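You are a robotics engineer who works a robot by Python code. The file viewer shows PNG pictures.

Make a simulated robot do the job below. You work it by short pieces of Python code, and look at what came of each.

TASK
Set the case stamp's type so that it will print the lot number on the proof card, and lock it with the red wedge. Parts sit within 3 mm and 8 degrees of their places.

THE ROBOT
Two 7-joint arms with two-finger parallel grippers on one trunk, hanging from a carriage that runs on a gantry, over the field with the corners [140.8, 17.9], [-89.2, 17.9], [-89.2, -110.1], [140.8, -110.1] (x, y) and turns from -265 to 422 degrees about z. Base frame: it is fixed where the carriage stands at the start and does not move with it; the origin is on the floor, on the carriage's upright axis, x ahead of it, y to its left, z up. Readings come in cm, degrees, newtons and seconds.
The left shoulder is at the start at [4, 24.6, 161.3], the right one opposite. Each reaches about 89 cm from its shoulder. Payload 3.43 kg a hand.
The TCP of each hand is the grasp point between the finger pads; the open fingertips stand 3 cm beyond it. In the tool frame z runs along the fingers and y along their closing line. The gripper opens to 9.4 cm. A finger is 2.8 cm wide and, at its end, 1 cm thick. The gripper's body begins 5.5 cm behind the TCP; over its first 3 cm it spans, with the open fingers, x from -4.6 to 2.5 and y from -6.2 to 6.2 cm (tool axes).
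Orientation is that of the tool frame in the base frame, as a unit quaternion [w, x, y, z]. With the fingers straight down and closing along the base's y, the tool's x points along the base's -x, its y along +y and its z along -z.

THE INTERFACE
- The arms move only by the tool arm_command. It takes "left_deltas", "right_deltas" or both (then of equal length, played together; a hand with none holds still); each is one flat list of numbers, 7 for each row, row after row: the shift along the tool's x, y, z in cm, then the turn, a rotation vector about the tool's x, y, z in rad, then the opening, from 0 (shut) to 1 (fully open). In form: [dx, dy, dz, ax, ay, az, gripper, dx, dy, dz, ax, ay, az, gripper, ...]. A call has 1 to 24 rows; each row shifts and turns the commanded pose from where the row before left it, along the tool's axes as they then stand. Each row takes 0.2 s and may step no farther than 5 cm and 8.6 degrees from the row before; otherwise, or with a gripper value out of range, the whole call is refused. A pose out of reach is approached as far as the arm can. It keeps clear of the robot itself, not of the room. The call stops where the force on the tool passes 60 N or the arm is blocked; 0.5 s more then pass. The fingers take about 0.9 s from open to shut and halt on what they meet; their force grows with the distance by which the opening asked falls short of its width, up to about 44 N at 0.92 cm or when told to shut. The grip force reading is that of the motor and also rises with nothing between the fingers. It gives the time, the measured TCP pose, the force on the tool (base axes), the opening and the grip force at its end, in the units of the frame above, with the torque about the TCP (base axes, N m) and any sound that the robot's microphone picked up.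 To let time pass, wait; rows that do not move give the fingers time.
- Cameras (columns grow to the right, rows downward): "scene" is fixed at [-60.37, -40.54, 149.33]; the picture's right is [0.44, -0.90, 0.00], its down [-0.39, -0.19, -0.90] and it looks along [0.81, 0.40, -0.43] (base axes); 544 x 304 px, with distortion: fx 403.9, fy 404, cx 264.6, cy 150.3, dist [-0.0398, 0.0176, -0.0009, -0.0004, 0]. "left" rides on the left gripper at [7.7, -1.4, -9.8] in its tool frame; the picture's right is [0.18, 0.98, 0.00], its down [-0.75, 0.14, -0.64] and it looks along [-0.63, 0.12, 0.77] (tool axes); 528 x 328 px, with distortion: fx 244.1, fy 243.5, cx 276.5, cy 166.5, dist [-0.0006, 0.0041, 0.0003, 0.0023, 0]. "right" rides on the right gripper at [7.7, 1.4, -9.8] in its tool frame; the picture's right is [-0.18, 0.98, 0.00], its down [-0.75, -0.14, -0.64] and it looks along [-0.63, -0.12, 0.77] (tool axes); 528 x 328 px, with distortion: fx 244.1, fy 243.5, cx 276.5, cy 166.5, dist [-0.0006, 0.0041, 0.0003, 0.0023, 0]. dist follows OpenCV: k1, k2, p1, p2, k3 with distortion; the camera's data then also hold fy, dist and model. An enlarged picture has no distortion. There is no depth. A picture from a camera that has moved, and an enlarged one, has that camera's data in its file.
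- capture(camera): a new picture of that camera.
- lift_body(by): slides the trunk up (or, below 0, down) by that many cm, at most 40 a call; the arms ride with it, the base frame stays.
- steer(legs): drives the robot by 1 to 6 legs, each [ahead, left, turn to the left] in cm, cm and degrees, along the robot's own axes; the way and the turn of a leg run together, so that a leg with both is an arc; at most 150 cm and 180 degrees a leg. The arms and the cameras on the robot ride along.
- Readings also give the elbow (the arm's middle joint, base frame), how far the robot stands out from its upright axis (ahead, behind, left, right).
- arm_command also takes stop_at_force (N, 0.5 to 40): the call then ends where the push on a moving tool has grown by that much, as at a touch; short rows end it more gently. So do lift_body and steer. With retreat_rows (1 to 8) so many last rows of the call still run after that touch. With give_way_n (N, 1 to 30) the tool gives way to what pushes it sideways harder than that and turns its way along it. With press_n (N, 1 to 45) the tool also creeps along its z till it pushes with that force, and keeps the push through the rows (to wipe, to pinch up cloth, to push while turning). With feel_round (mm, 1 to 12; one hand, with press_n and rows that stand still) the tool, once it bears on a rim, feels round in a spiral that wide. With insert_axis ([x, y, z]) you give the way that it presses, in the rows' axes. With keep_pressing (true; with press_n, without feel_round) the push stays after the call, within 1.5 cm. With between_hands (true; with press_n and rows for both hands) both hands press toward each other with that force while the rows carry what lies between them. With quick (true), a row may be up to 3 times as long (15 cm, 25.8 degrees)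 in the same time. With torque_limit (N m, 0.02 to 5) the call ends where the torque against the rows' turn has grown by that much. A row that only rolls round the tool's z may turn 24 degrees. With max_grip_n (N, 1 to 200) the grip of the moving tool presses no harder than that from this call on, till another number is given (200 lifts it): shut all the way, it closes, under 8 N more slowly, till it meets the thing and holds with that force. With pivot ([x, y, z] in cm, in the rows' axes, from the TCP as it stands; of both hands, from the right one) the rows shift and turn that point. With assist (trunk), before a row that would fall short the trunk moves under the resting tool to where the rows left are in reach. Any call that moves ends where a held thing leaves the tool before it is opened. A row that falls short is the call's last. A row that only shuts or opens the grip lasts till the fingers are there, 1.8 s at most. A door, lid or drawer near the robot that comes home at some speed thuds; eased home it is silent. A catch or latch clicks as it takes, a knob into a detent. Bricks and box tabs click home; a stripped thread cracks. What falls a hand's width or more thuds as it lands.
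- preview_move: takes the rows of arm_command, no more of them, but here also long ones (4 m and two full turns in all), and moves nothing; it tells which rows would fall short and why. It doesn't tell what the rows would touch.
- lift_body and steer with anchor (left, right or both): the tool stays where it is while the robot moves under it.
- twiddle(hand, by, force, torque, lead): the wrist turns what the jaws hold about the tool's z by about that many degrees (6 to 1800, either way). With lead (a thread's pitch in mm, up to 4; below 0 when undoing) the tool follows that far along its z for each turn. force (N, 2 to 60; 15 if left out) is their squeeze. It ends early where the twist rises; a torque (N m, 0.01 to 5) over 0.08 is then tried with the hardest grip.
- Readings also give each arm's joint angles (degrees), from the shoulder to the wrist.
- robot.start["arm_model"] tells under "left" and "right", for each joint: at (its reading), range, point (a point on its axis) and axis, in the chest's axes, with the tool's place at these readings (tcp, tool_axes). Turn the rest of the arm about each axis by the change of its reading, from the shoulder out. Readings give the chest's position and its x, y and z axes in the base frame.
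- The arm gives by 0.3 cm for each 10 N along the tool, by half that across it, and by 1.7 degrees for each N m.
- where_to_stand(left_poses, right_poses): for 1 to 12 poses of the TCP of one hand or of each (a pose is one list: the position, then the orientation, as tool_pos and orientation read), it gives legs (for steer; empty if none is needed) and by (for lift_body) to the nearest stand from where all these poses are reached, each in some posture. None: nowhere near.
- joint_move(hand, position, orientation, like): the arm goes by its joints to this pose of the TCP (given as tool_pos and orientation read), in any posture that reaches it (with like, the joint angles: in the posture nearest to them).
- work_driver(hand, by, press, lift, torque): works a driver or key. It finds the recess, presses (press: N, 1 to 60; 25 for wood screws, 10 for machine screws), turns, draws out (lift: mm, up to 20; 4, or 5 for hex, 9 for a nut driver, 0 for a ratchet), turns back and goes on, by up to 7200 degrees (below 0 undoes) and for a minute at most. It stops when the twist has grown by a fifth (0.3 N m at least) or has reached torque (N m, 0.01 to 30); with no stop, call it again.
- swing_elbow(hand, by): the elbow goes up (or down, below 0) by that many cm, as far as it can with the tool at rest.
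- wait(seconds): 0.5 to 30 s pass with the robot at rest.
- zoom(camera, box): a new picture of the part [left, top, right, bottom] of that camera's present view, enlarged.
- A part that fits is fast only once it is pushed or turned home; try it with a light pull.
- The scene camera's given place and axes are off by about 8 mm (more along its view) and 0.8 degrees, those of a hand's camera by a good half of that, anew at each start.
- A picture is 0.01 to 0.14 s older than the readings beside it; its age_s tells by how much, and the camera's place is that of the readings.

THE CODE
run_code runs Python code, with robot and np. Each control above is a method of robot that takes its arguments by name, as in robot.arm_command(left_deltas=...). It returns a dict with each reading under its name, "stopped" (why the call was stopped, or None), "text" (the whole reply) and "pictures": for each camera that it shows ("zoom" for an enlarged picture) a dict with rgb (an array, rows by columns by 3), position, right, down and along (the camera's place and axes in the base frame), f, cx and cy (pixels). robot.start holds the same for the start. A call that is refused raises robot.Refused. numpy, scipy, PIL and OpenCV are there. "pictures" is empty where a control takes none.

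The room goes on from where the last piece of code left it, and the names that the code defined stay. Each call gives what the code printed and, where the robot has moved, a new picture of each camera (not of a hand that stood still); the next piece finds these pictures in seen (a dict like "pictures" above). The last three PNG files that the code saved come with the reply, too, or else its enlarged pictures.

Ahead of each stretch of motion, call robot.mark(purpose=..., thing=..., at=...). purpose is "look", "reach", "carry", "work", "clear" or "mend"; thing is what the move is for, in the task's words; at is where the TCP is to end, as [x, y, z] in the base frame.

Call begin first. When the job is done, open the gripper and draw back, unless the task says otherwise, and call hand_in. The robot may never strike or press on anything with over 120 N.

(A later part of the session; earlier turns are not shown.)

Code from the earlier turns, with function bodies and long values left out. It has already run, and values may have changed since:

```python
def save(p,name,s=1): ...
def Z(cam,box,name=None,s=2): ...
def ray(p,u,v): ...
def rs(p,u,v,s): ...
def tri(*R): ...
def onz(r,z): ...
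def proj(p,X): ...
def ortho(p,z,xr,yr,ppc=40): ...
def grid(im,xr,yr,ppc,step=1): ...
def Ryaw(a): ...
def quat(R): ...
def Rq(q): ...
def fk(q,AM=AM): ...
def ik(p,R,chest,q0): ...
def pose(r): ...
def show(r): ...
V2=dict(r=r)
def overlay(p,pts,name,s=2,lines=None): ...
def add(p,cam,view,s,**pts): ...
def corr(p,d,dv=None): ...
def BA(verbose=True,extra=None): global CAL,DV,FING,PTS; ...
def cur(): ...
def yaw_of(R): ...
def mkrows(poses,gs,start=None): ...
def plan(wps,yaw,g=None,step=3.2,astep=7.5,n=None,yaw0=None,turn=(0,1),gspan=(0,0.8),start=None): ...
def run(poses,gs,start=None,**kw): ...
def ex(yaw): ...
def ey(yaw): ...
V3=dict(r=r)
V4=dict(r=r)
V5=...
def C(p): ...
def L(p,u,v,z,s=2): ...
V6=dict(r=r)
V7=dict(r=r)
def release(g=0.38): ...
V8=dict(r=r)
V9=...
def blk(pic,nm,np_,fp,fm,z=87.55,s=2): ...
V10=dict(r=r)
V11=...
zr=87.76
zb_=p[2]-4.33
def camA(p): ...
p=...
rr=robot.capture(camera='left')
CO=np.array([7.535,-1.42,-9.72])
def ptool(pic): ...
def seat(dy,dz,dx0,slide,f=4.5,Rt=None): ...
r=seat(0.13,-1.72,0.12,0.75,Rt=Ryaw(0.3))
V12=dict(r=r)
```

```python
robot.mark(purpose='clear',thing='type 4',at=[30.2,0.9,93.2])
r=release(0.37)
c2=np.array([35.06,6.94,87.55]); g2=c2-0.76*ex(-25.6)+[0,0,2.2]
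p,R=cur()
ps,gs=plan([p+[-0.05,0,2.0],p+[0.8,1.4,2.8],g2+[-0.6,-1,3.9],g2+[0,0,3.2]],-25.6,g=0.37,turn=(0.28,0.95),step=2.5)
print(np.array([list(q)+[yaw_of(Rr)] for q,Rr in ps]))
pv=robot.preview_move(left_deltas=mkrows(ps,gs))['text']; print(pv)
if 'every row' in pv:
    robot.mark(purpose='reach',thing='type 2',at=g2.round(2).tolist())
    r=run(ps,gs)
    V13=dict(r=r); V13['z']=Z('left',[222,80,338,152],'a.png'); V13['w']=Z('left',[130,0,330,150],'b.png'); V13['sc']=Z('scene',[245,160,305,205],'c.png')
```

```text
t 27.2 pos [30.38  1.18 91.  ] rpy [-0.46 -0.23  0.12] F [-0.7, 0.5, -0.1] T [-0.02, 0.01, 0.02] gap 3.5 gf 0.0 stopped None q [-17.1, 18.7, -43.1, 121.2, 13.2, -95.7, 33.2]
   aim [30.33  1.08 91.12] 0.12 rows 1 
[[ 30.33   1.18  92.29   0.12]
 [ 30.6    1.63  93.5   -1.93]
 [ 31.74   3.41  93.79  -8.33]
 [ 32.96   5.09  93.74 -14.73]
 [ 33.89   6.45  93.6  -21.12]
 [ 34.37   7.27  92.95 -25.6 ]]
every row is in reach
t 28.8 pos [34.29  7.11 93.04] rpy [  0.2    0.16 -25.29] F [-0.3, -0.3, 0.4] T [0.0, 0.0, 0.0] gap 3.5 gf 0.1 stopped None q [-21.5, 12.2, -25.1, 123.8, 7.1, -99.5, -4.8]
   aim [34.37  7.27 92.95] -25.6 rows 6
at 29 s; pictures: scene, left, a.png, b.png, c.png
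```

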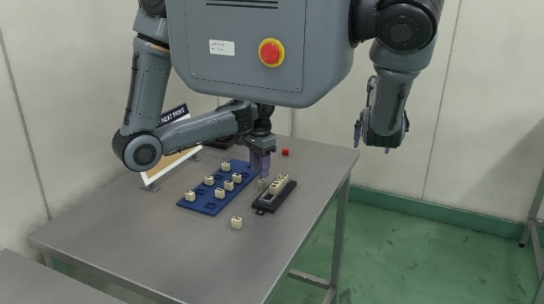

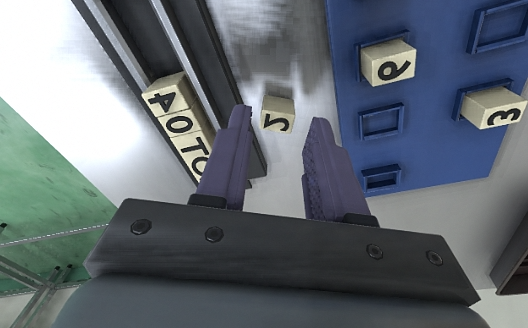

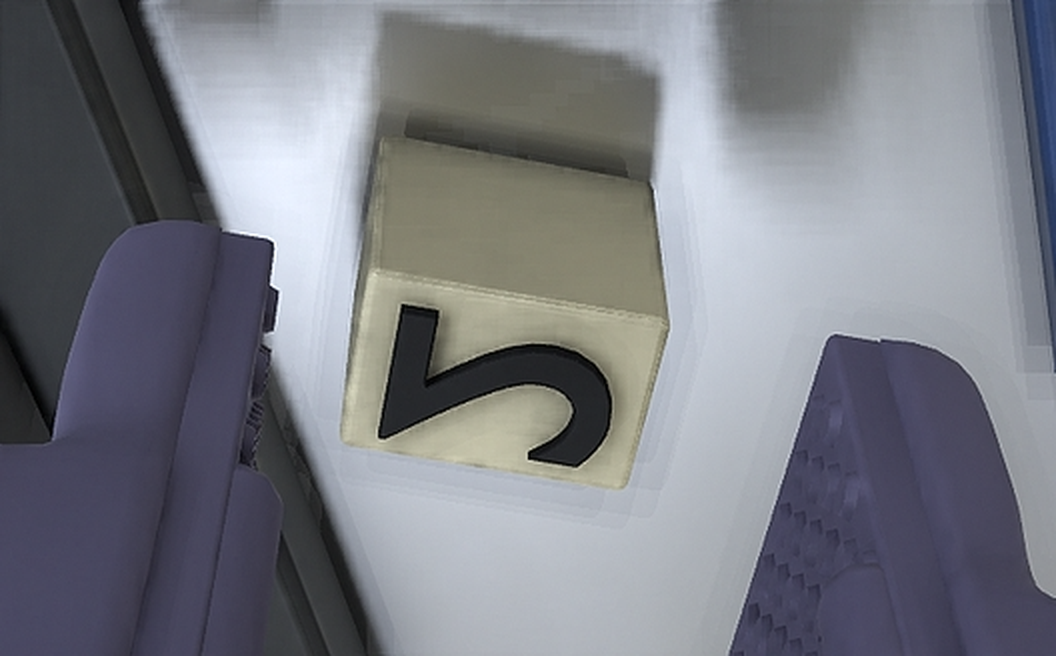

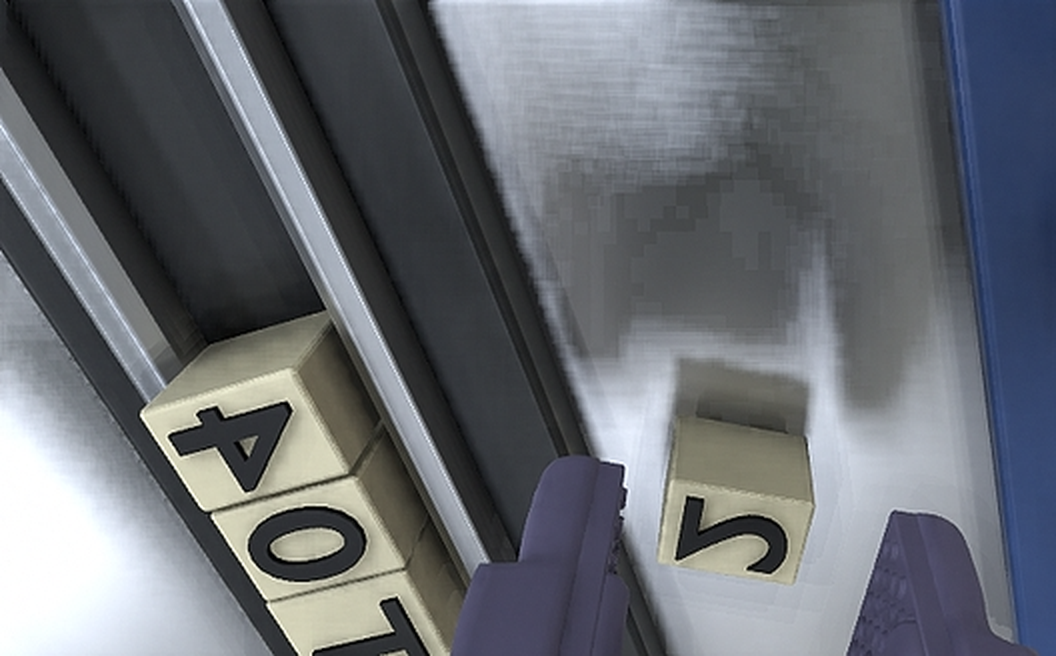

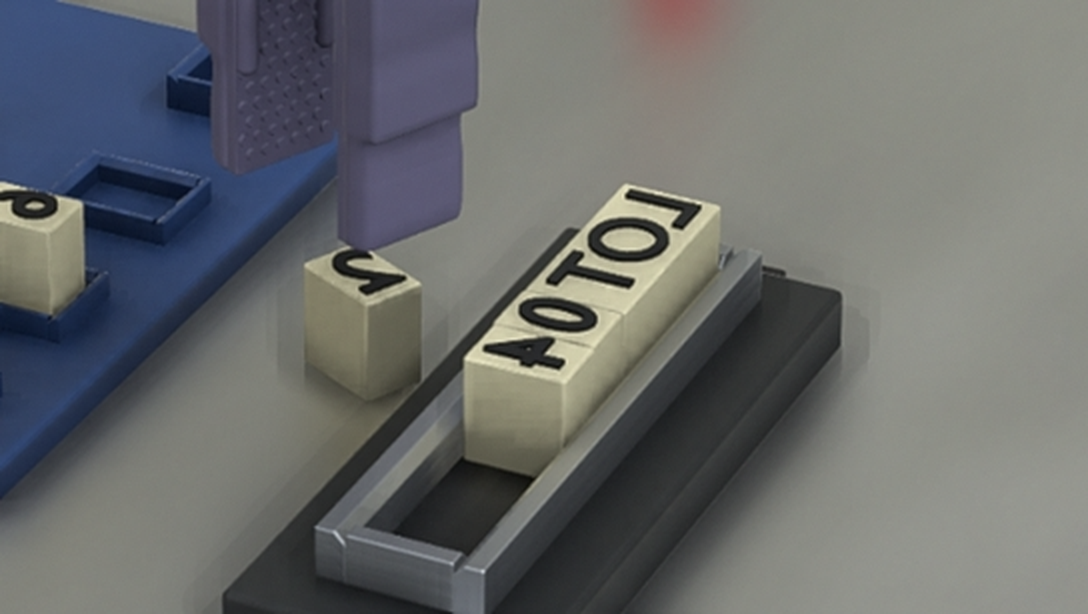

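```python
c2,y2=blk(V13['z'],(372,268),(669,320),(627,491),(340,444))
pt=ptool(V13['z']); print('tool',pt,cur()[0])
print('base top edge',[L(V13['w'],*a,86.65) for a in [(385,0),(565,450)]],[L(V13['z'],*a,86.65) for a in [(62,0),(152,222),(325,650)]],'bottom',[L(V13['z'],*a,85.05) for a in [(135,0),(215,222),(368,650)]])
print('line',[L(V13['w'],*a,89.15) for a in [(141,413),(291,368),(209,512),(350,475),(266,603),(405,569)]])
g2=c2-0.76*ex(y2)
for gap in (3.5,3.0,2.3): print(gap, g2-(gap/2+1)*ey(y2)+1.4*ex(y2))
```

```text
[[33.81  6.18 87.55]
 [34.81  8.26 87.55]
 [36.24  7.61 87.55]
 [35.22  5.48 87.55]] centre [35.02  6.88 87.55] yaw -25.65 size 2.342369192349265 1.5744331409027836
tool [34.3   7.14 92.89] [34.29  7.11 93.04]
base top edge [array([26.94,  4.41, 86.65]), array([33.29,  4.45, 86.65])] [array([31.57,  4.42, 86.65]), array([33.41,  4.44, 86.65]), array([37.78,  4.48, 86.65])] bottom [array([32.22,  4.53, 85.05]), array([34.23,  4.51, 85.05]), array([38.99,  4.45, 85.05])]
line [array([30.27, -0.21, 89.15]), array([30.23,  2.08, 89.15]), array([31.83, -0.16, 89.15]), array([31.83,  2.1 , 89.15]), array([33.45, -0.19, 89.15]), array([33.44,  2.16, 89.15])]
3.5 [34.41  4.13 87.55]
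3.0 [34.52  4.35 87.55]
2.3 [34.67  4.67 87.55]
at 29 s; pictures: none, as the robot has not moved
```

```python
p,R=cur(); off=p-pt
g2=c2-0.76*ex(y2)+[0,0,2.2]
robot.mark(purpose='reach',thing='type 2',at=g2.round(2).tolist())
ps,gs=plan([g2+off],y2,g=0.33,step=1.3)
r=run(ps,gs,stop_at_force=5)
V14=dict(r=r); V14['z']=Z('left',[225,100,335,180],'a.png'); V14['sc']=Z('scene',[245,160,305,205],'b.png'); print(ptool(V14['z']))
```

```text
t 30.5 pos [34.49  7.19 89.88] rpy [  0.11   0.03 -25.88] F [0.2, -0.3, 0.9] T [0.01, 0.0, -0.02] gap 3.12 gf 0.2 stopped None q [-21.9, 11.2, -24.2, 118.9, 6.9, -94.6, -6.4]
   aim [34.33  7.18 89.9 ] -25.65 rows 4 
[34.42  7.35 89.84]
at 31 s; pictures: scene, left, a.png, b.png
```

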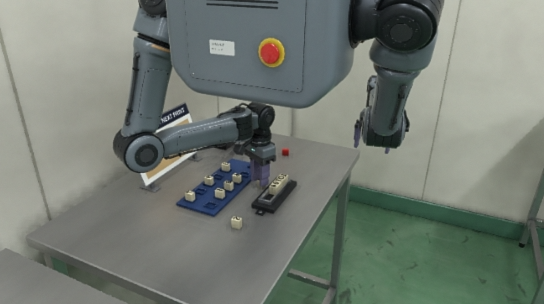

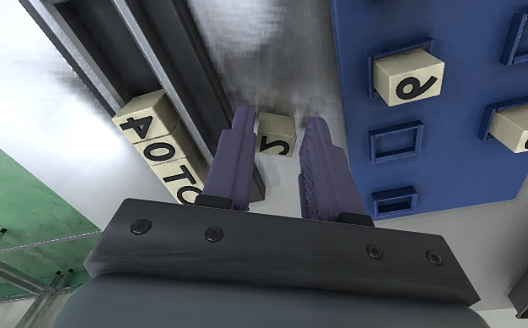

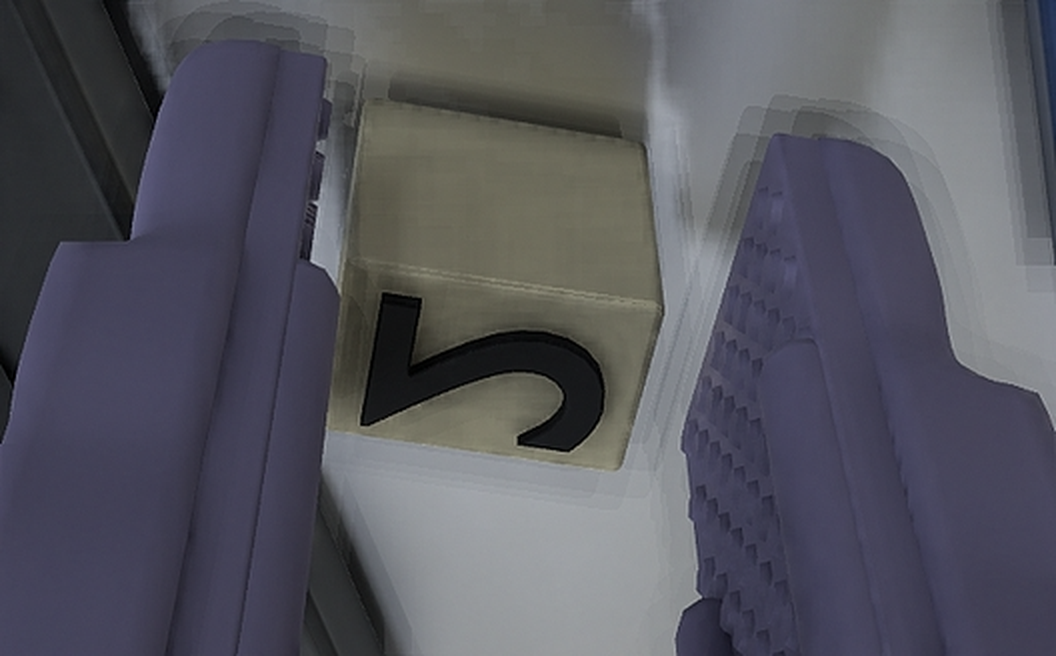

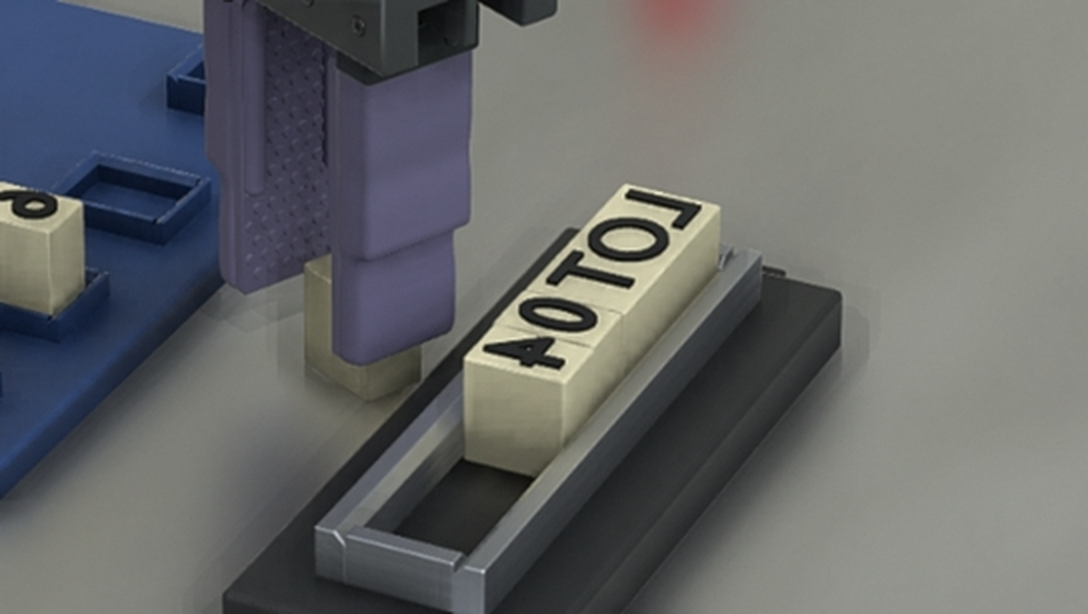

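```python
p,R=cur()
robot.mark(purpose='reach',thing='type 2',at=g2.round(2).tolist())
r=run([(p-0.1*ey(y2)+[0,0,-0.08],R)],[0.0])
V15=dict(r=r); V15['z']=Z('left',[225,100,335,180]); H2=ptool(V15['z'])[2]-85.05; print(H2)
assert 2.15<r['left_finger_gap']<2.4
robot.mark(purpose='carry',thing='type 2',at=[28.7,0.95,91.4])
p,R=cur()
ps,gs=plan([p+[-0.1,0.1,2.6],[32.0,5.7,94.6],[28.6,2.0,94.4],[28.25,1.0,93.15]],0.3,step=2.4,turn=(0.22,0.85))
print(np.array([list(q)+[yaw_of(Rr)] for q,Rr in ps]))
pv=robot.preview_move(left_deltas=mkrows(ps,gs))['text']; print(pv)
if 'every row' in pv:
    r=run(ps,gs)
    V16=dict(r=r); V16['z']=Z('left',[205,75,355,168],'a.png'); V16['sc']=Z('scene',[245,160,305,205],'b.png'); V16['up']=Z('left',[205,20,355,113],'c.png')
```

```text
t 31.3 pos [34.2   7.14 89.8 ] rpy [  0.11   0.03 -25.88] F [-0.3, 0.8, 1.1] T [0.06, -0.01, 0.02] gap 2.31 gf 19.1 stopped None q [-21.9, 11.3, -24.5, 118.8, 7.0, -94.5, -6.1]
   aim [34.45  7.1  89.8 ] -25.88 rows 1 
4.739413230589079
[[ 34.18   7.22  90.92 -25.88]
 [ 34.11   7.24  92.33 -24.63]
 [ 33.27   6.68  93.87 -19.44]
 [ 31.78   5.51  94.6  -14.24]
 [ 30.24   4.07  94.56  -9.05]
 [ 28.97   2.62  94.47  -3.86]
 [ 28.43   1.6   94.11   0.3 ]
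 [ 28.25   1.    93.15   0.3 ]]
every row is in reach
t 33.3 pos [28.44  0.83 93.16] rpy [0.   0.23 0.57] F [0.7, 0.4, 0.3] T [0.01, -0.01, 0.03] gap 2.28 gf 26.0 stopped None q [-17.3, 21.3, -45.9, 125.9, 11.4, -99.1, 38.8]
   aim [28.25  1.   93.15] 0.3 rows 8
at 33 s; pictures: scene, left, a.png, b.png, c.png
```

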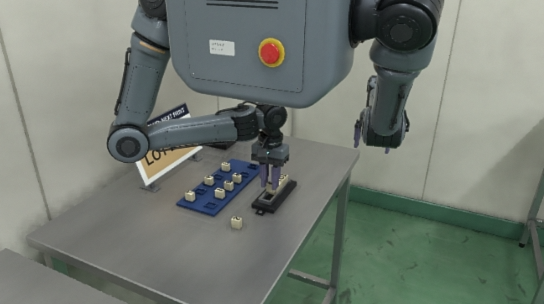

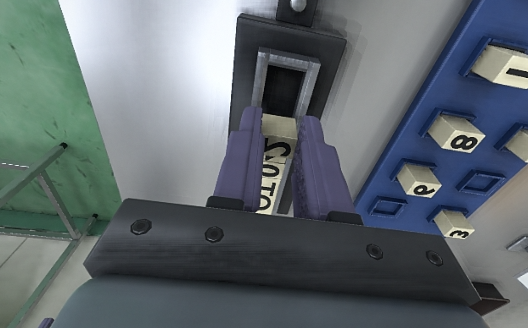

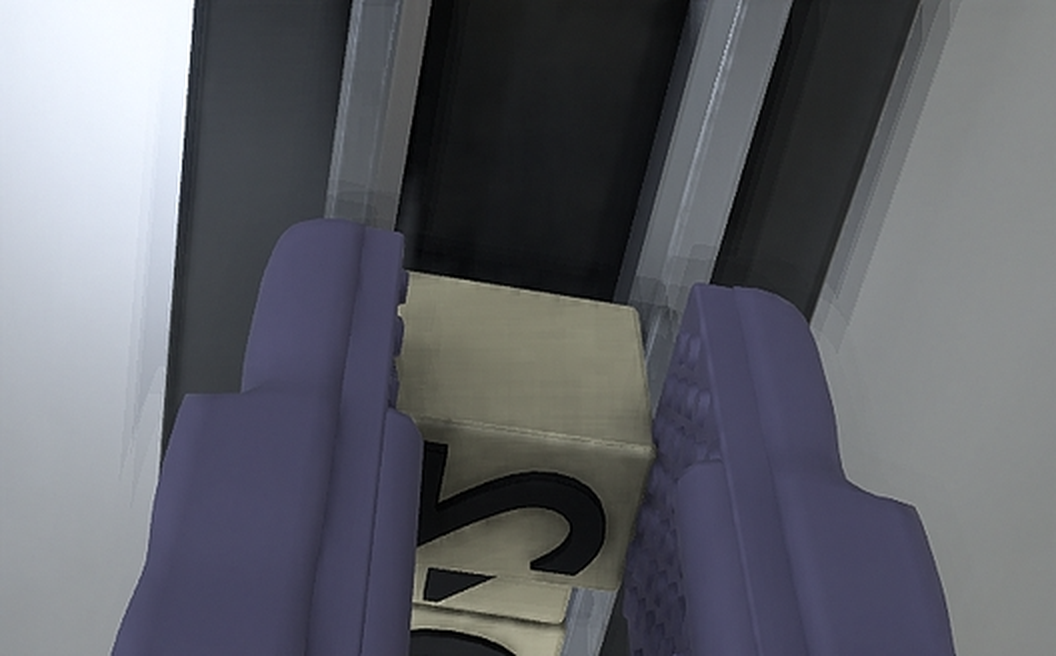

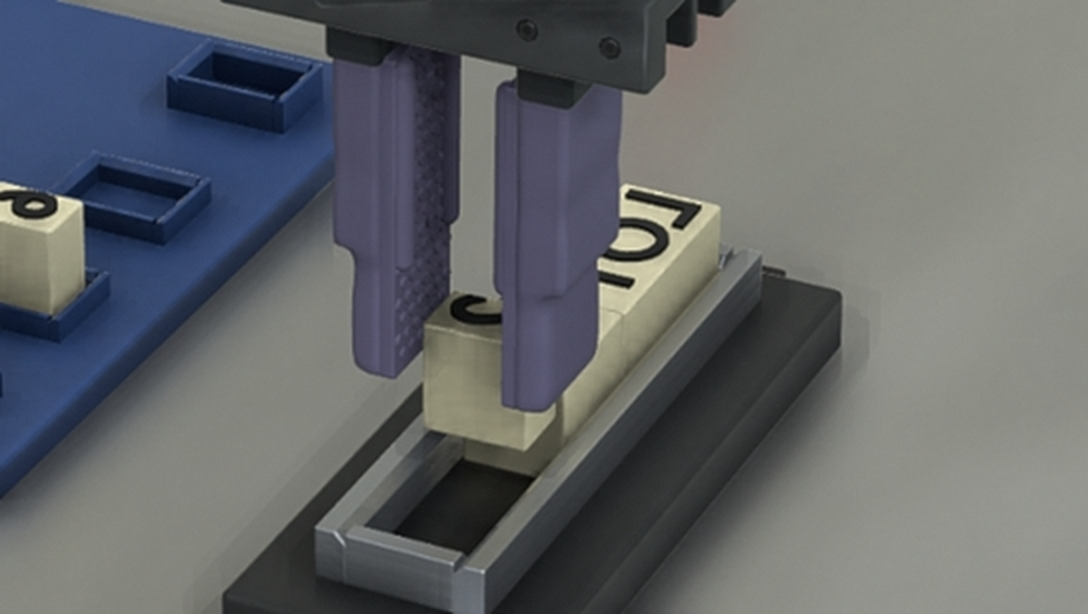

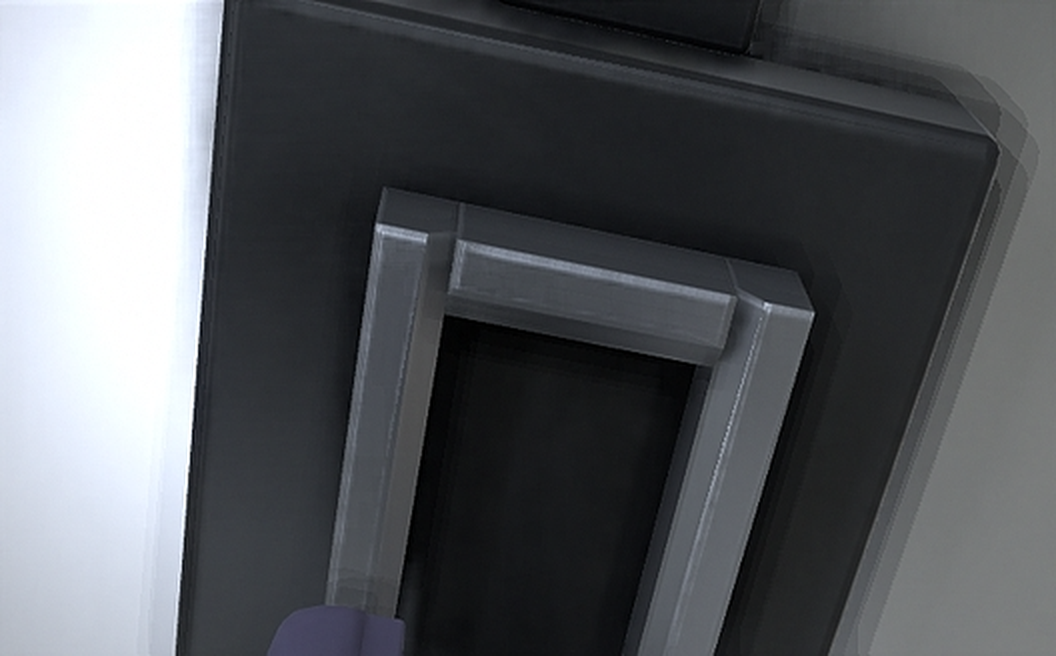

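```python
print('outer',[L(V16['up'],*a,zr) for a in [(376,225),(326,603),(814,315),(717,650)]],[L(V16['z'],*a,zr) for a in [(324,215),(710,283)]])
print('slot edge',[L(V16['up'],*a,zr-.25) for a in [(445,314),(400,610),(711,367),(640,650)]])
pt=ptool(V16['z']); zb_=pt[2]-H2
print('block bottom',[L(V16['z'],*a,zb_) for a in [(403,271),(636,308)]],'top',[L(V16['z'],*a,zb_+2.5) for a in [(654,449),(621,591),(420,418)]],pt)
```

```text
outer [array([24.81, -1.02, 87.76]), array([28.32, -1.  , 87.76]), array([24.81,  2.84, 87.76]), array([28.08,  2.87, 87.76])] [array([28.32, -1.02, 87.76]), array([28.31,  2.86, 87.76])]
slot edge [array([25.5 , -0.32, 87.51]), array([28.38, -0.28, 87.51]), array([25.49,  2.12, 87.51]), array([28.35,  2.17, 87.51])]
block bottom [array([28.4 , -0.19, 88.46]), array([28.36,  2.07, 88.46])] top [array([28.33,  2.08, 90.96]), array([29.88,  2.16, 90.96]), array([28.41,  0.07, 90.96])] [28.51  0.93 93.2 ]
at 33 s; pictures: none, as the robot has not moved
```

```python
robot.mark(purpose='carry',thing='type 2',at=[28.8,0.9,91.45])
r=seat(-0.01,-1.74,0.04,0.75,Rt=Ryaw(0.35))
V17=dict(r=r); V17['z']=Z('left',[225,100,335,180],'a.png'); V17['sc']=Z('scene',[245,160,305,205],'b.png'); print(ptool(V17['z']))
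V17['five']=Z('scene',[215,208,260,233],'c.png')
q=corr(V17['five'],CAL['scene']); Q5=np.array([onz(rs(q,*a,2),87.55) for a in [(456,202),(649,250),(585,332),(391,281)]]); print(Q5,Q5.mean(0))
```

```text
t 35.6 pos [28.82  0.81 91.49] rpy [ 0.    0.   -0.11] F [-1.8, -0.9, 0.3] T [-0.04, 0.1, -0.01] gap 2.28 gf 25.7 stopped stopped in row 9 (left hand): the force on the tool changed by as much as was asked; the commanded pose now lies on the row's line, as far along as the tool got q [-17.5, 20.8, -45.3, 122.9, 11.2, -96.2, 37.6]
   aim [29.23  0.82 91.42] 0.35 rows 9 
[28.71  0.9  91.34]
[[14.57  5.03 87.55]
 [14.71  2.69 87.55]
 [13.09  2.58 87.55]
 [12.98  4.92 87.55]] [13.84  3.81 87.55]
at 36 s; pictures: scene, left, a.png, b.png, c.png
```

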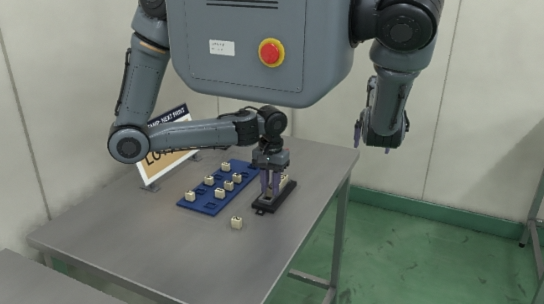

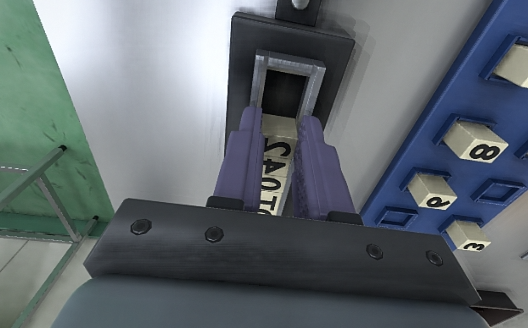

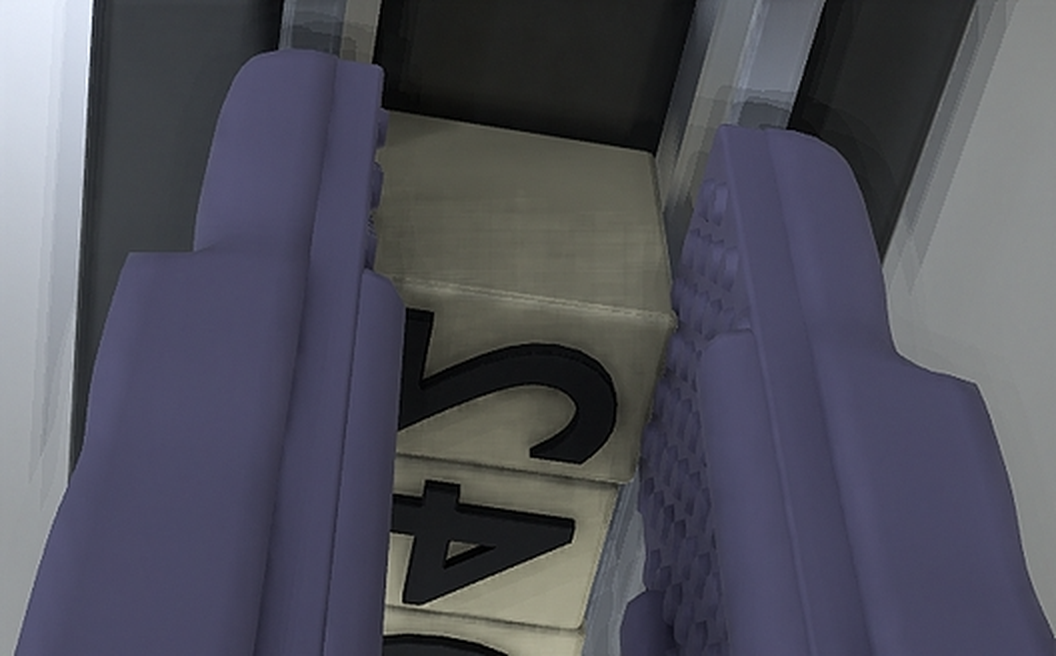

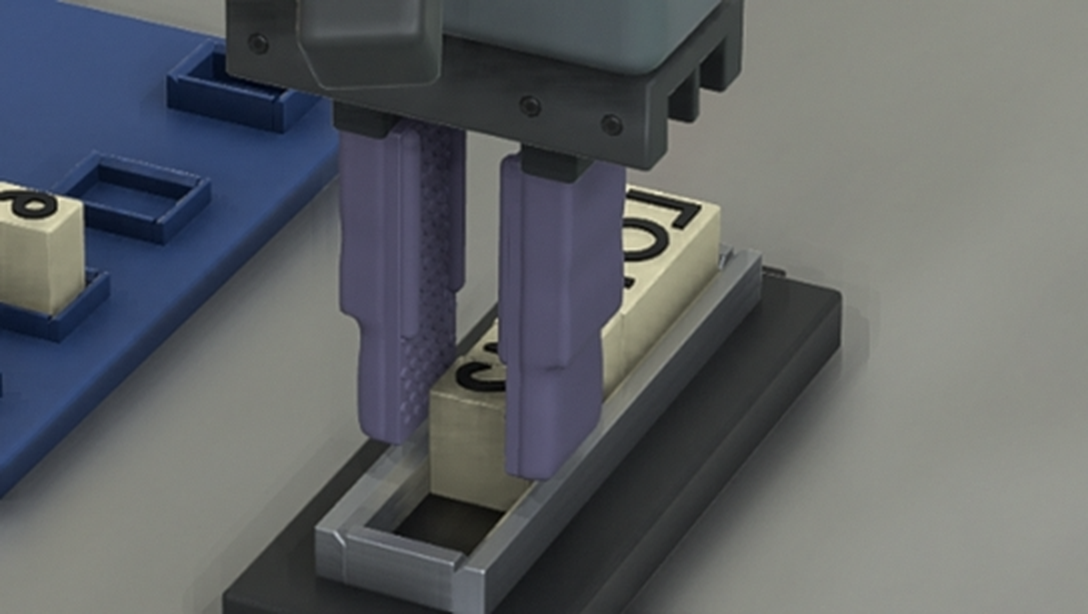

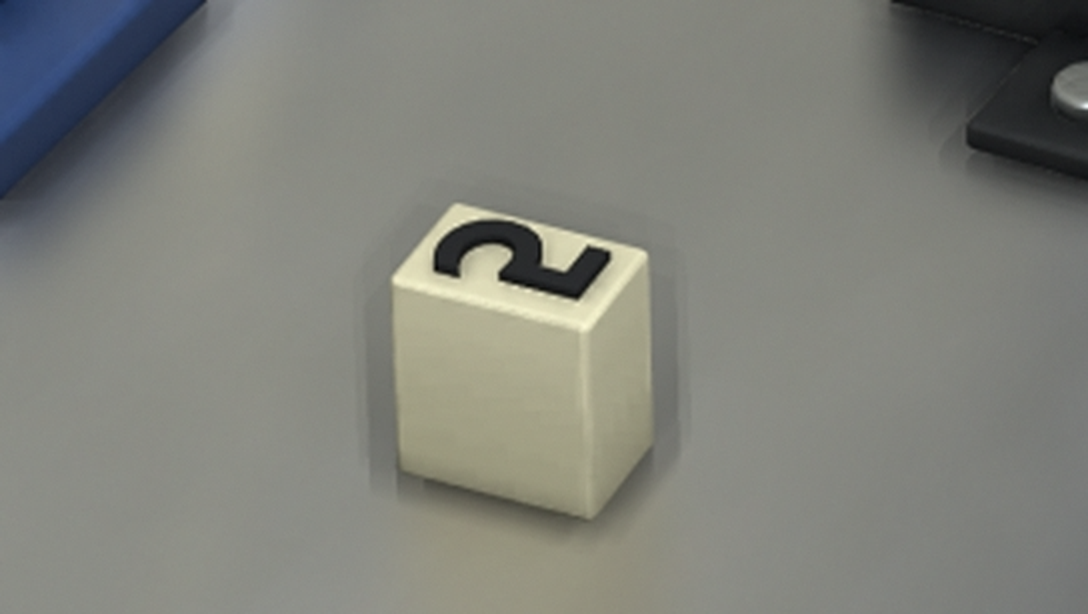

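```python
c5=np.array([13.84,3.81,87.55]); y5=183.1; g5=c5-0.76*ex(y5)+[0,0,1.85]
def toward5():
    p,R=cur()
    a=p+[-0.1,0,2.0]
    ps1=[(p+[-0.05,0,0.9],R),(a,R)]
    ps2,gs2=plan([a+[-2,0.3,0.6],g5+[2,-0.3,4.2],g5+[0,0,3.5]],y5,g=0.42,n=22,start=(a,R))
    return ps1+ps2,[0.37,0.37]+list(np.linspace(0.37,0.42,22))
ps,gs=toward5()
pv=robot.preview_move(left_deltas=mkrows(ps,gs))['text']; print(pv)
if 'every row' in pv:
    robot.mark(purpose='clear',thing='type 2',at=[28.7,0.9,93.4])
    r=release(0.37)
    ps,gs=toward5()
    robot.mark(purpose='reach',thing='type 5',at=g5.round(2).tolist())
    r=run(ps,gs)
    V18=dict(r=r); V18['z']=Z('left',[222,80,338,152],'a.png'); V18['sc']=Z('scene',[245,160,305,205],'b.png')
```

```text
left hand would fall short: row 19, 20, 21, 22, 23, 24 (row 19: joint 5, 7 at its end (1 is at the shoulder); short by 0.5 cm and 5.0 degrees; another posture of the arm reaches the last pose; with assist the robot looks for a place from which the rows are in reach)
at 36 s; pictures: scene
```

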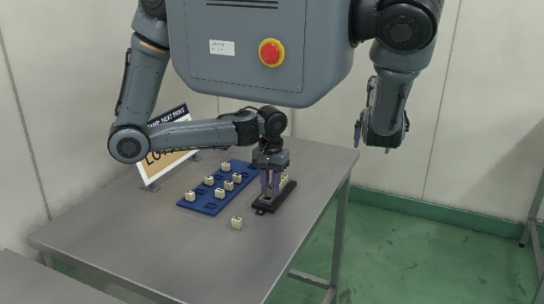

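```python
y5=-176.9
ps,gs=toward5()
pv=robot.preview_move(left_deltas=mkrows(ps,gs))['text']; print(pv)
if 'every row' in pv:
    robot.mark(purpose='clear',thing='type 2',at=[28.7,0.9,93.4])
    r=release(0.37)
    ps,gs=toward5()
    robot.mark(purpose='reach',thing='type 5',at=g5.round(2).tolist())
    r=run(ps,gs)
    V18=dict(r=r); V18['z']=Z('left',[222,80,338,152],'a.png'); V18['sc']=Z('scene',[245,160,305,205],'b.png')
```

```text
every row is in reach
t 36.3 pos [28.87  0.99 91.43] rpy [-0.23 -0.23 -0.11] F [0.7, 0.8, 0.0] T [-0.01, 0.01, 0.02] gap 3.48 gf 0.1 stopped None q [-18.1, 20.6, -44.7, 123.1, 11.3, -95.6, 36.9]
   aim [28.82  0.81 91.49] -0.11 rows 1 
t 41.9 pos [14.56  3.69 92.93] rpy [  -0.     -0.11 -176.68] F [-0.7, 0.4, -0.3] T [0.0, -0.01, 0.01] gap 3.93 gf 0.1 stopped None q [-29.3, 34.8, -45.9, 134.4, -40.9, -90.3, -80.7]
   aim [14.6   3.85 92.9 ] -176.9 rows 24
at 42 s; pictures: scene, left, a.png, b.png
```

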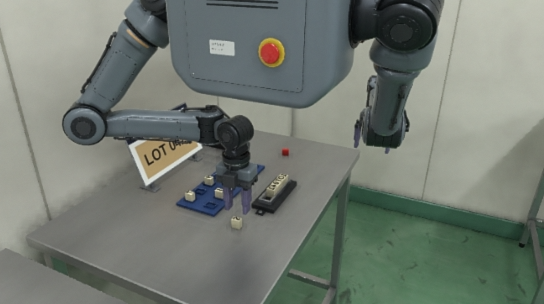

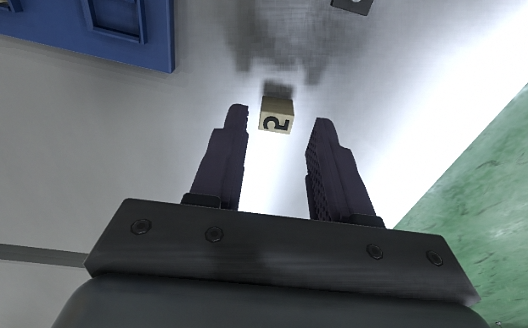

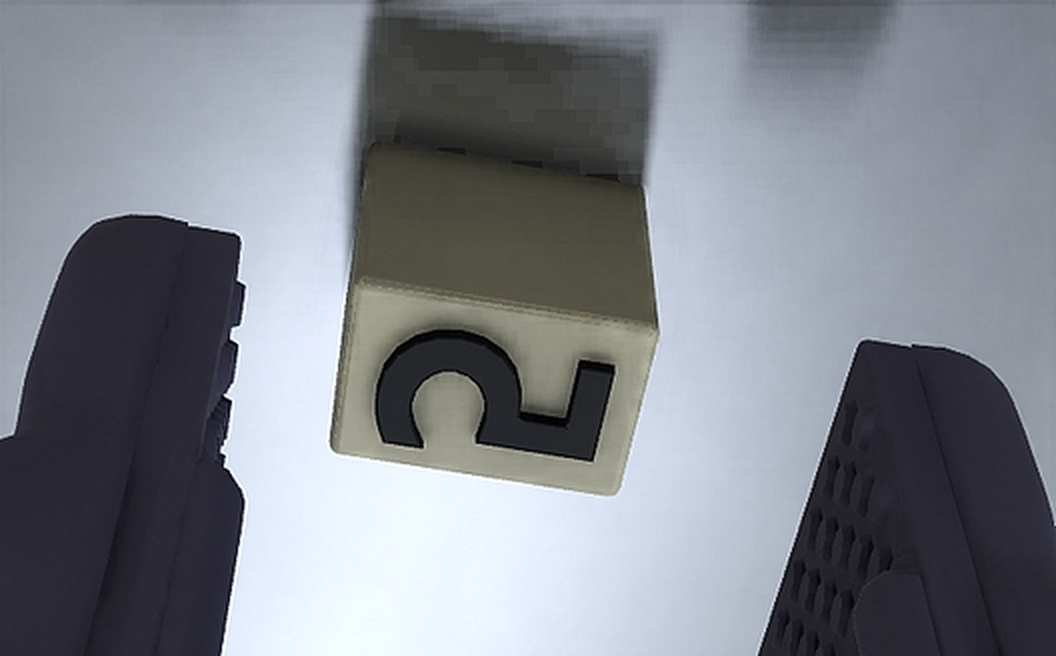

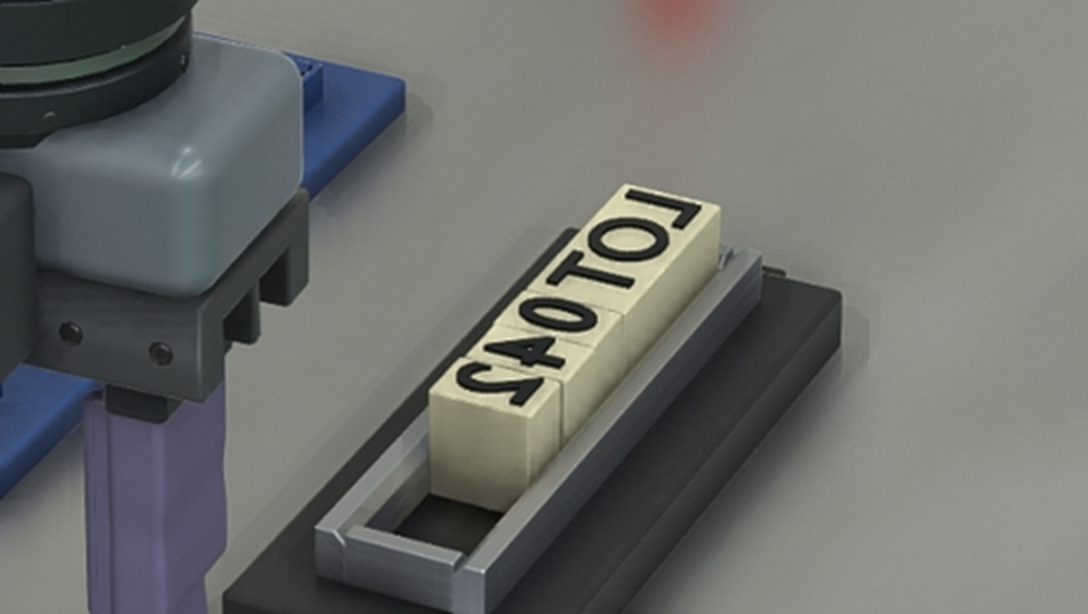

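```python
c5,y5=blk(V18['z'],(359,279),(661,329),(618,497),(329,451))
if y5>0: y5-=360
pt=ptool(V18['z']); p,R=cur(); off=p-pt; print(pt,p,y5)
g5=c5-0.76*ex(y5)+[0,0,1.85]; print(g5)
assert np.linalg.norm((g5-p)[:2])<0.7
robot.mark(purpose='reach',thing='type 5',at=g5.round(2).tolist())
ps,gs=plan([g5+off],y5,g=0.38,step=1.5,yaw0=yaw_of(R) if yaw_of(R)<0 else yaw_of(R)-360)
ps+= [ps[-1]]; gs+=[0.0]
r=run(ps,gs)
V19=dict(r=r); V19['z']=Z('left',[225,100,335,180],'a.png'); H5=ptool(V19['z'])[2]-85.05; print(H5)
```

```text
[[14.77  4.85 87.55]
 [14.91  2.5  87.55]
 [13.37  2.41 87.55]
 [13.23  4.78 87.55]] centre [14.07  3.63 87.55] yaw -176.59 size 2.359512073079062 1.5452534230291122
[14.84  3.66 92.84] [14.56  3.69 92.93] -176.58702919105826
[14.83  3.68 89.4 ]
t 44.2 pos [14.46  3.73 89.4 ] rpy [  -0.11    0.   -176.68] F [-0.3, -0.1, 1.0] T [-0.01, 0.02, -0.01] gap 2.26 gf 25.3 stopped None q [-19.0, 38.3, -55.8, 128.2, -43.0, -85.1, -70.1]
   aim [14.55  3.71 89.49] -176.59 rows 4 
4.4167451505832105
at 44 s; pictures: scene, left, a.png
```

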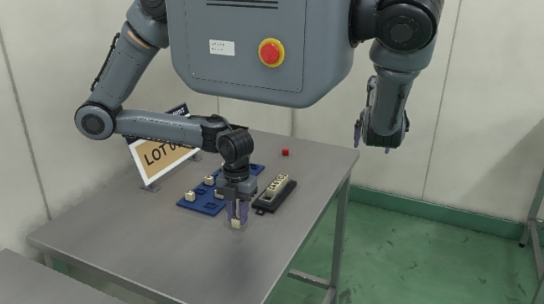

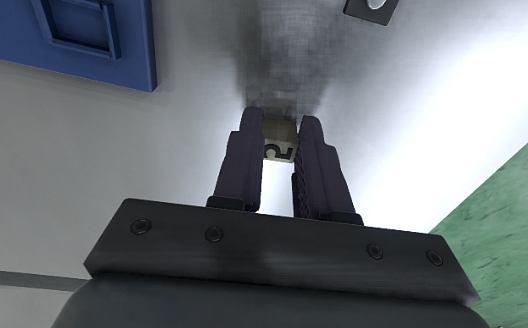

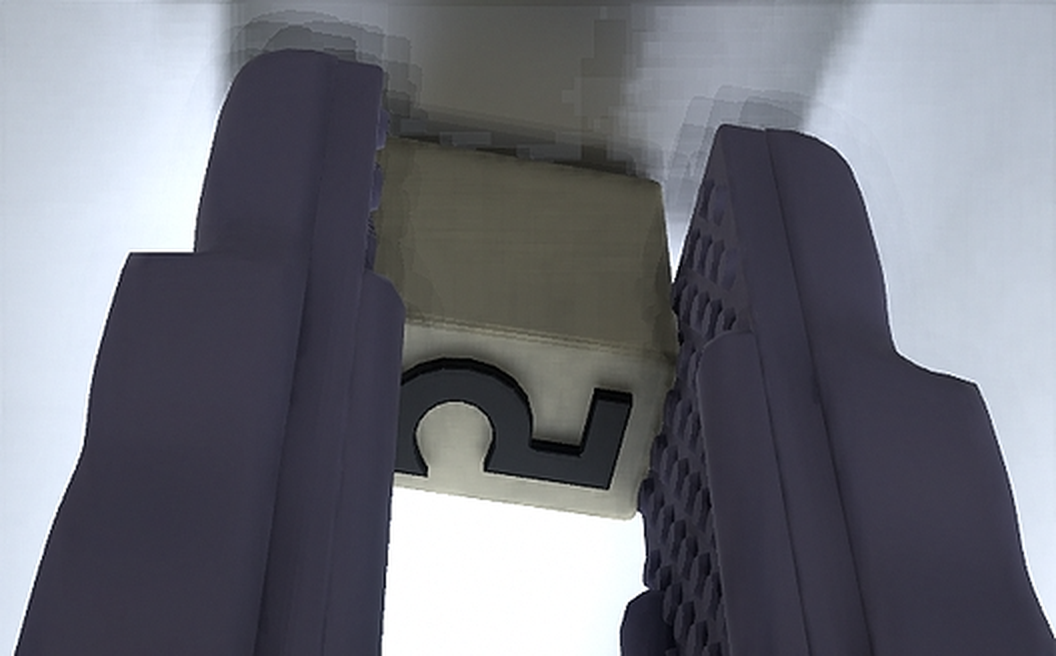

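```python
p,R=cur(); a=p+[0,0,1.0]
y0=yaw_of(R); y0=y0 if y0<0 else y0-360
ps2,_=plan([a+[1.0,-0.2,2.8],[21,2.0,94.3],[26.6,0.95,94.05]],0.3,n=21,start=(a,R),yaw0=y0)
ps=[(a,R)]+ps2+[(np.array([26.7,0.93,93.3]),Ryaw(0.3)),(np.array([26.72,0.93,92.8]),Ryaw(0.3))]
gs=[0]*24
print(np.array([list(q)+[yaw_of(Rr)] for q,Rr in ps])[::2])
pv=robot.preview_move(left_deltas=mkrows(ps,gs))['text']; print(pv)
if 'every row' in pv:
    robot.mark(purpose='carry',thing='type 5',at=[27.15,0.9,91.05])
    r=run(ps,gs)
    V20=dict(r=r); V20['z']=Z('left',[205,75,355,168],'a.png'); V20['sc']=Z('scene',[245,160,305,205],'b.png'); V20['up']=Z('left',[205,40,355,133],'c.png')
```

```text
[[  14.46    3.73   90.4  -176.68]
 [  14.63    3.71   91.39 -159.82]
 [  15.03    3.62   92.6  -142.97]
 [  15.72    3.47   93.36 -126.11]
 [  17.04    3.1    93.82 -109.26]
 [  18.87    2.56   94.15  -92.4 ]
 [  20.76    2.06   94.3   -75.55]
 [  22.4     1.7    94.3   -58.69]
 [  23.92    1.4    94.26  -41.84]
 [  25.23    1.17   94.19  -24.98]
 [  26.24    1.     94.09   -8.13]
 [  26.7     0.93   93.3     0.3 ]]
every row is in reach
t 49.5 pos [26.62  1.04 93.07] rpy [-0.12 -0.23  0.46] F [-0.9, 0.0, -0.6] T [0.0, 0.0, -0.01] gap 2.26 gf 25.3 stopped None q [-17.9, 24.2, -48.6, 127.1, 11.1, -97.3, 42.2]
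   aim [26.72  0.93 92.8 ] 0.3 rows 24
at 49 s; pictures: scene, left, a.png, b.png, c.png
```

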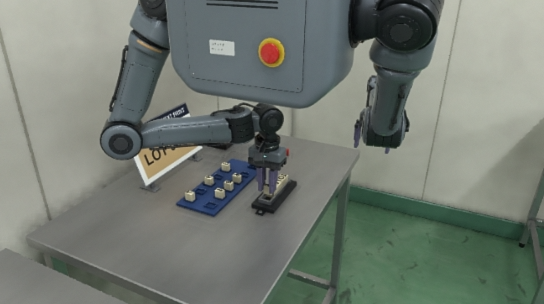

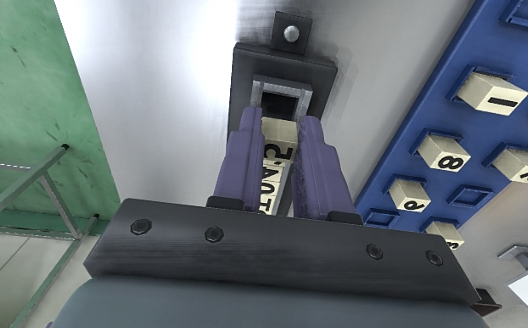

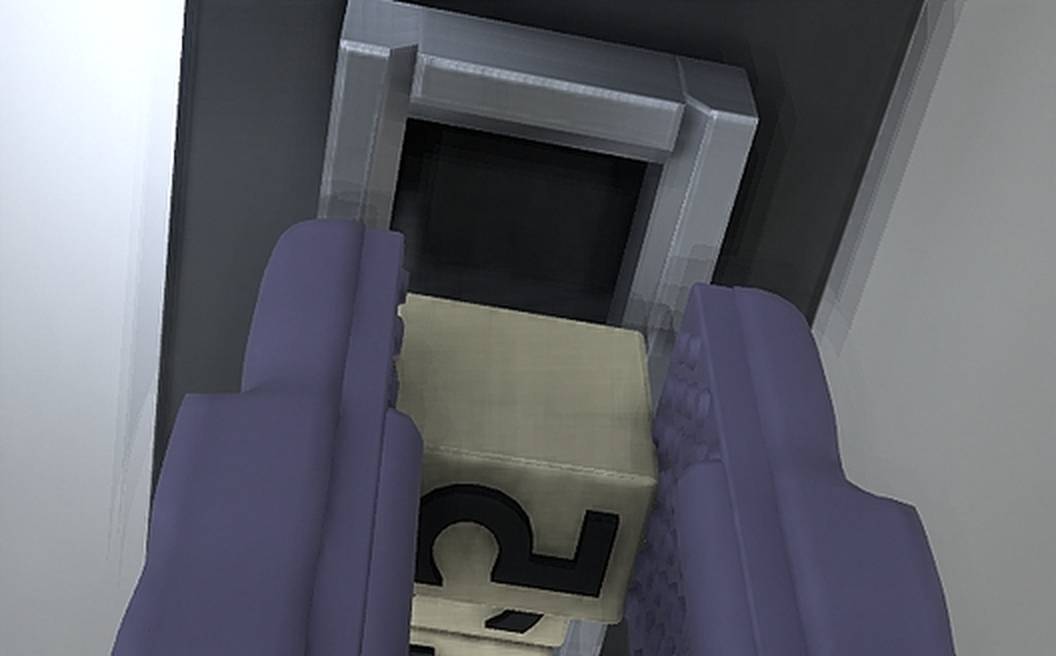

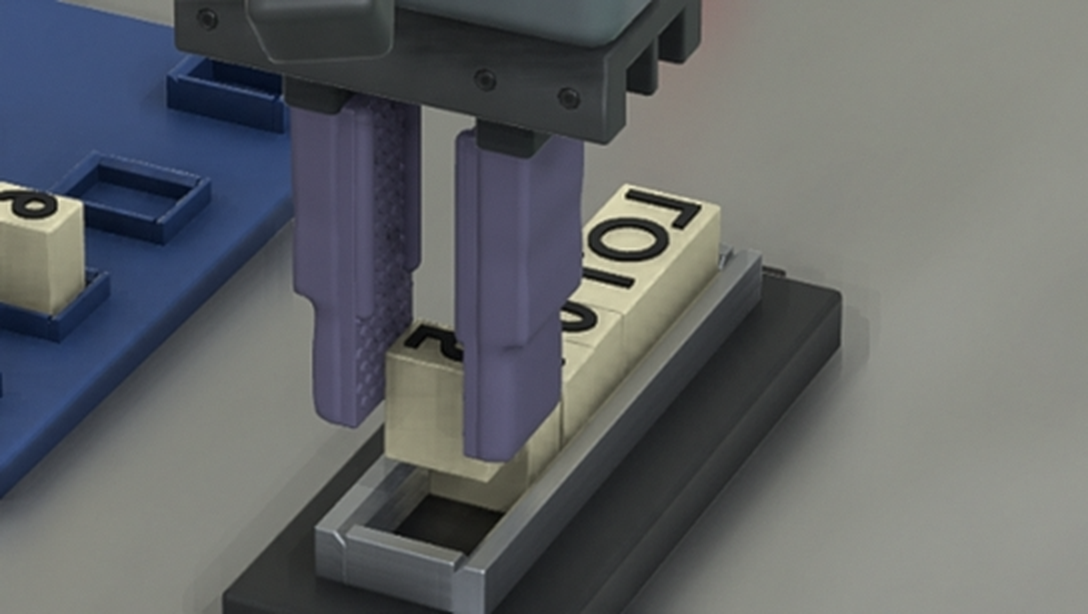

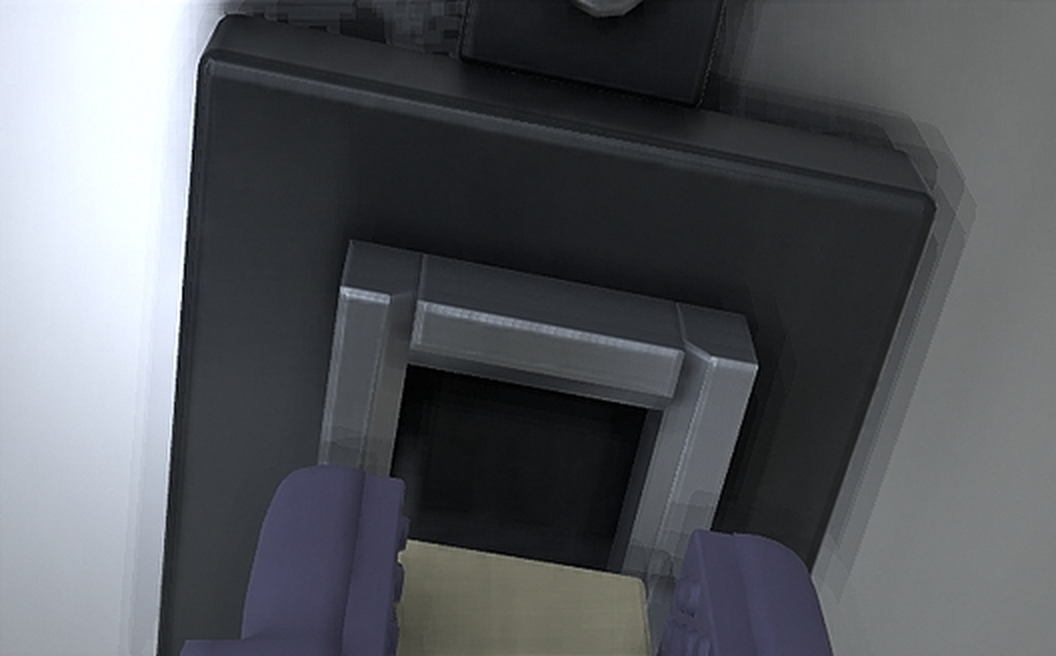

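```python
print('outer',[L(V20['z'],*a,zr) for a in [(340,40),(318,215),(758,119),(711,283)]])
print('slot edge',[L(V20['z'],*a,zr-.25) for a in [(407,116),(391,225),(664,164),(622,322)]])
pt=ptool(V20['z']); zb_=pt[2]-4.35
print('block bottom',[L(V20['z'],*a,zb_) for a in [(400,293),(642,332)]],'top',[L(V20['z'],*a,zb_+2.5) for a in [(656,479),(622,624),(425,448)]],pt)
```

```text
outer [array([24.91, -0.97, 87.76]), array([26.65, -0.96, 87.76]), array([24.9 ,  2.93, 87.76]), array([26.62,  2.96, 87.76])]
slot edge [array([25.61, -0.26, 87.51]), array([26.74, -0.24, 87.51]), array([25.6 ,  2.23, 87.51]), array([27.35,  2.24, 87.51])]
block bottom [array([26.8 , -0.08, 88.72]), array([26.76,  2.24, 88.72])] top [array([26.72,  2.21, 91.22]), array([28.31,  2.3 , 91.22]), array([26.79,  0.26, 91.22])] [26.82  1.03 93.07]
at 49 s; pictures: none, as the robot has not moved
```

```python
robot.mark(purpose='carry',thing='type 5',at=[27.15,0.93,91.05])
r=seat(-0.08,-2.0,0.1,0.9,f=6,Rt=Ryaw(0.35))
V21=dict(r=r); V21['z']=Z('left',[225,100,335,180],'a.png'); V21['sc']=Z('scene',[245,160,305,205],'b.png'); print(ptool(V21['z']))
```

```text
t 52.0 pos [27.04  0.93 91.03] rpy [0.23 0.11 0.34] F [-2.9, -0.7, -0.1] T [-0.05, 0.04, -0.01] gap 2.26 gf 25.6 stopped stopped in row 10 (left hand): the force on the tool changed by as much as was asked; the commanded pose now lies on the row's line, as far along as the tool got q [-18.2, 22.6, -47.4, 123.4, 11.2, -95.1, 40.5]
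   aim [27.62  0.96 91.07] 0.35 rows 11 
[27.15  0.86 90.99]
at 52 s; pictures: scene, left, a.png, b.png
```

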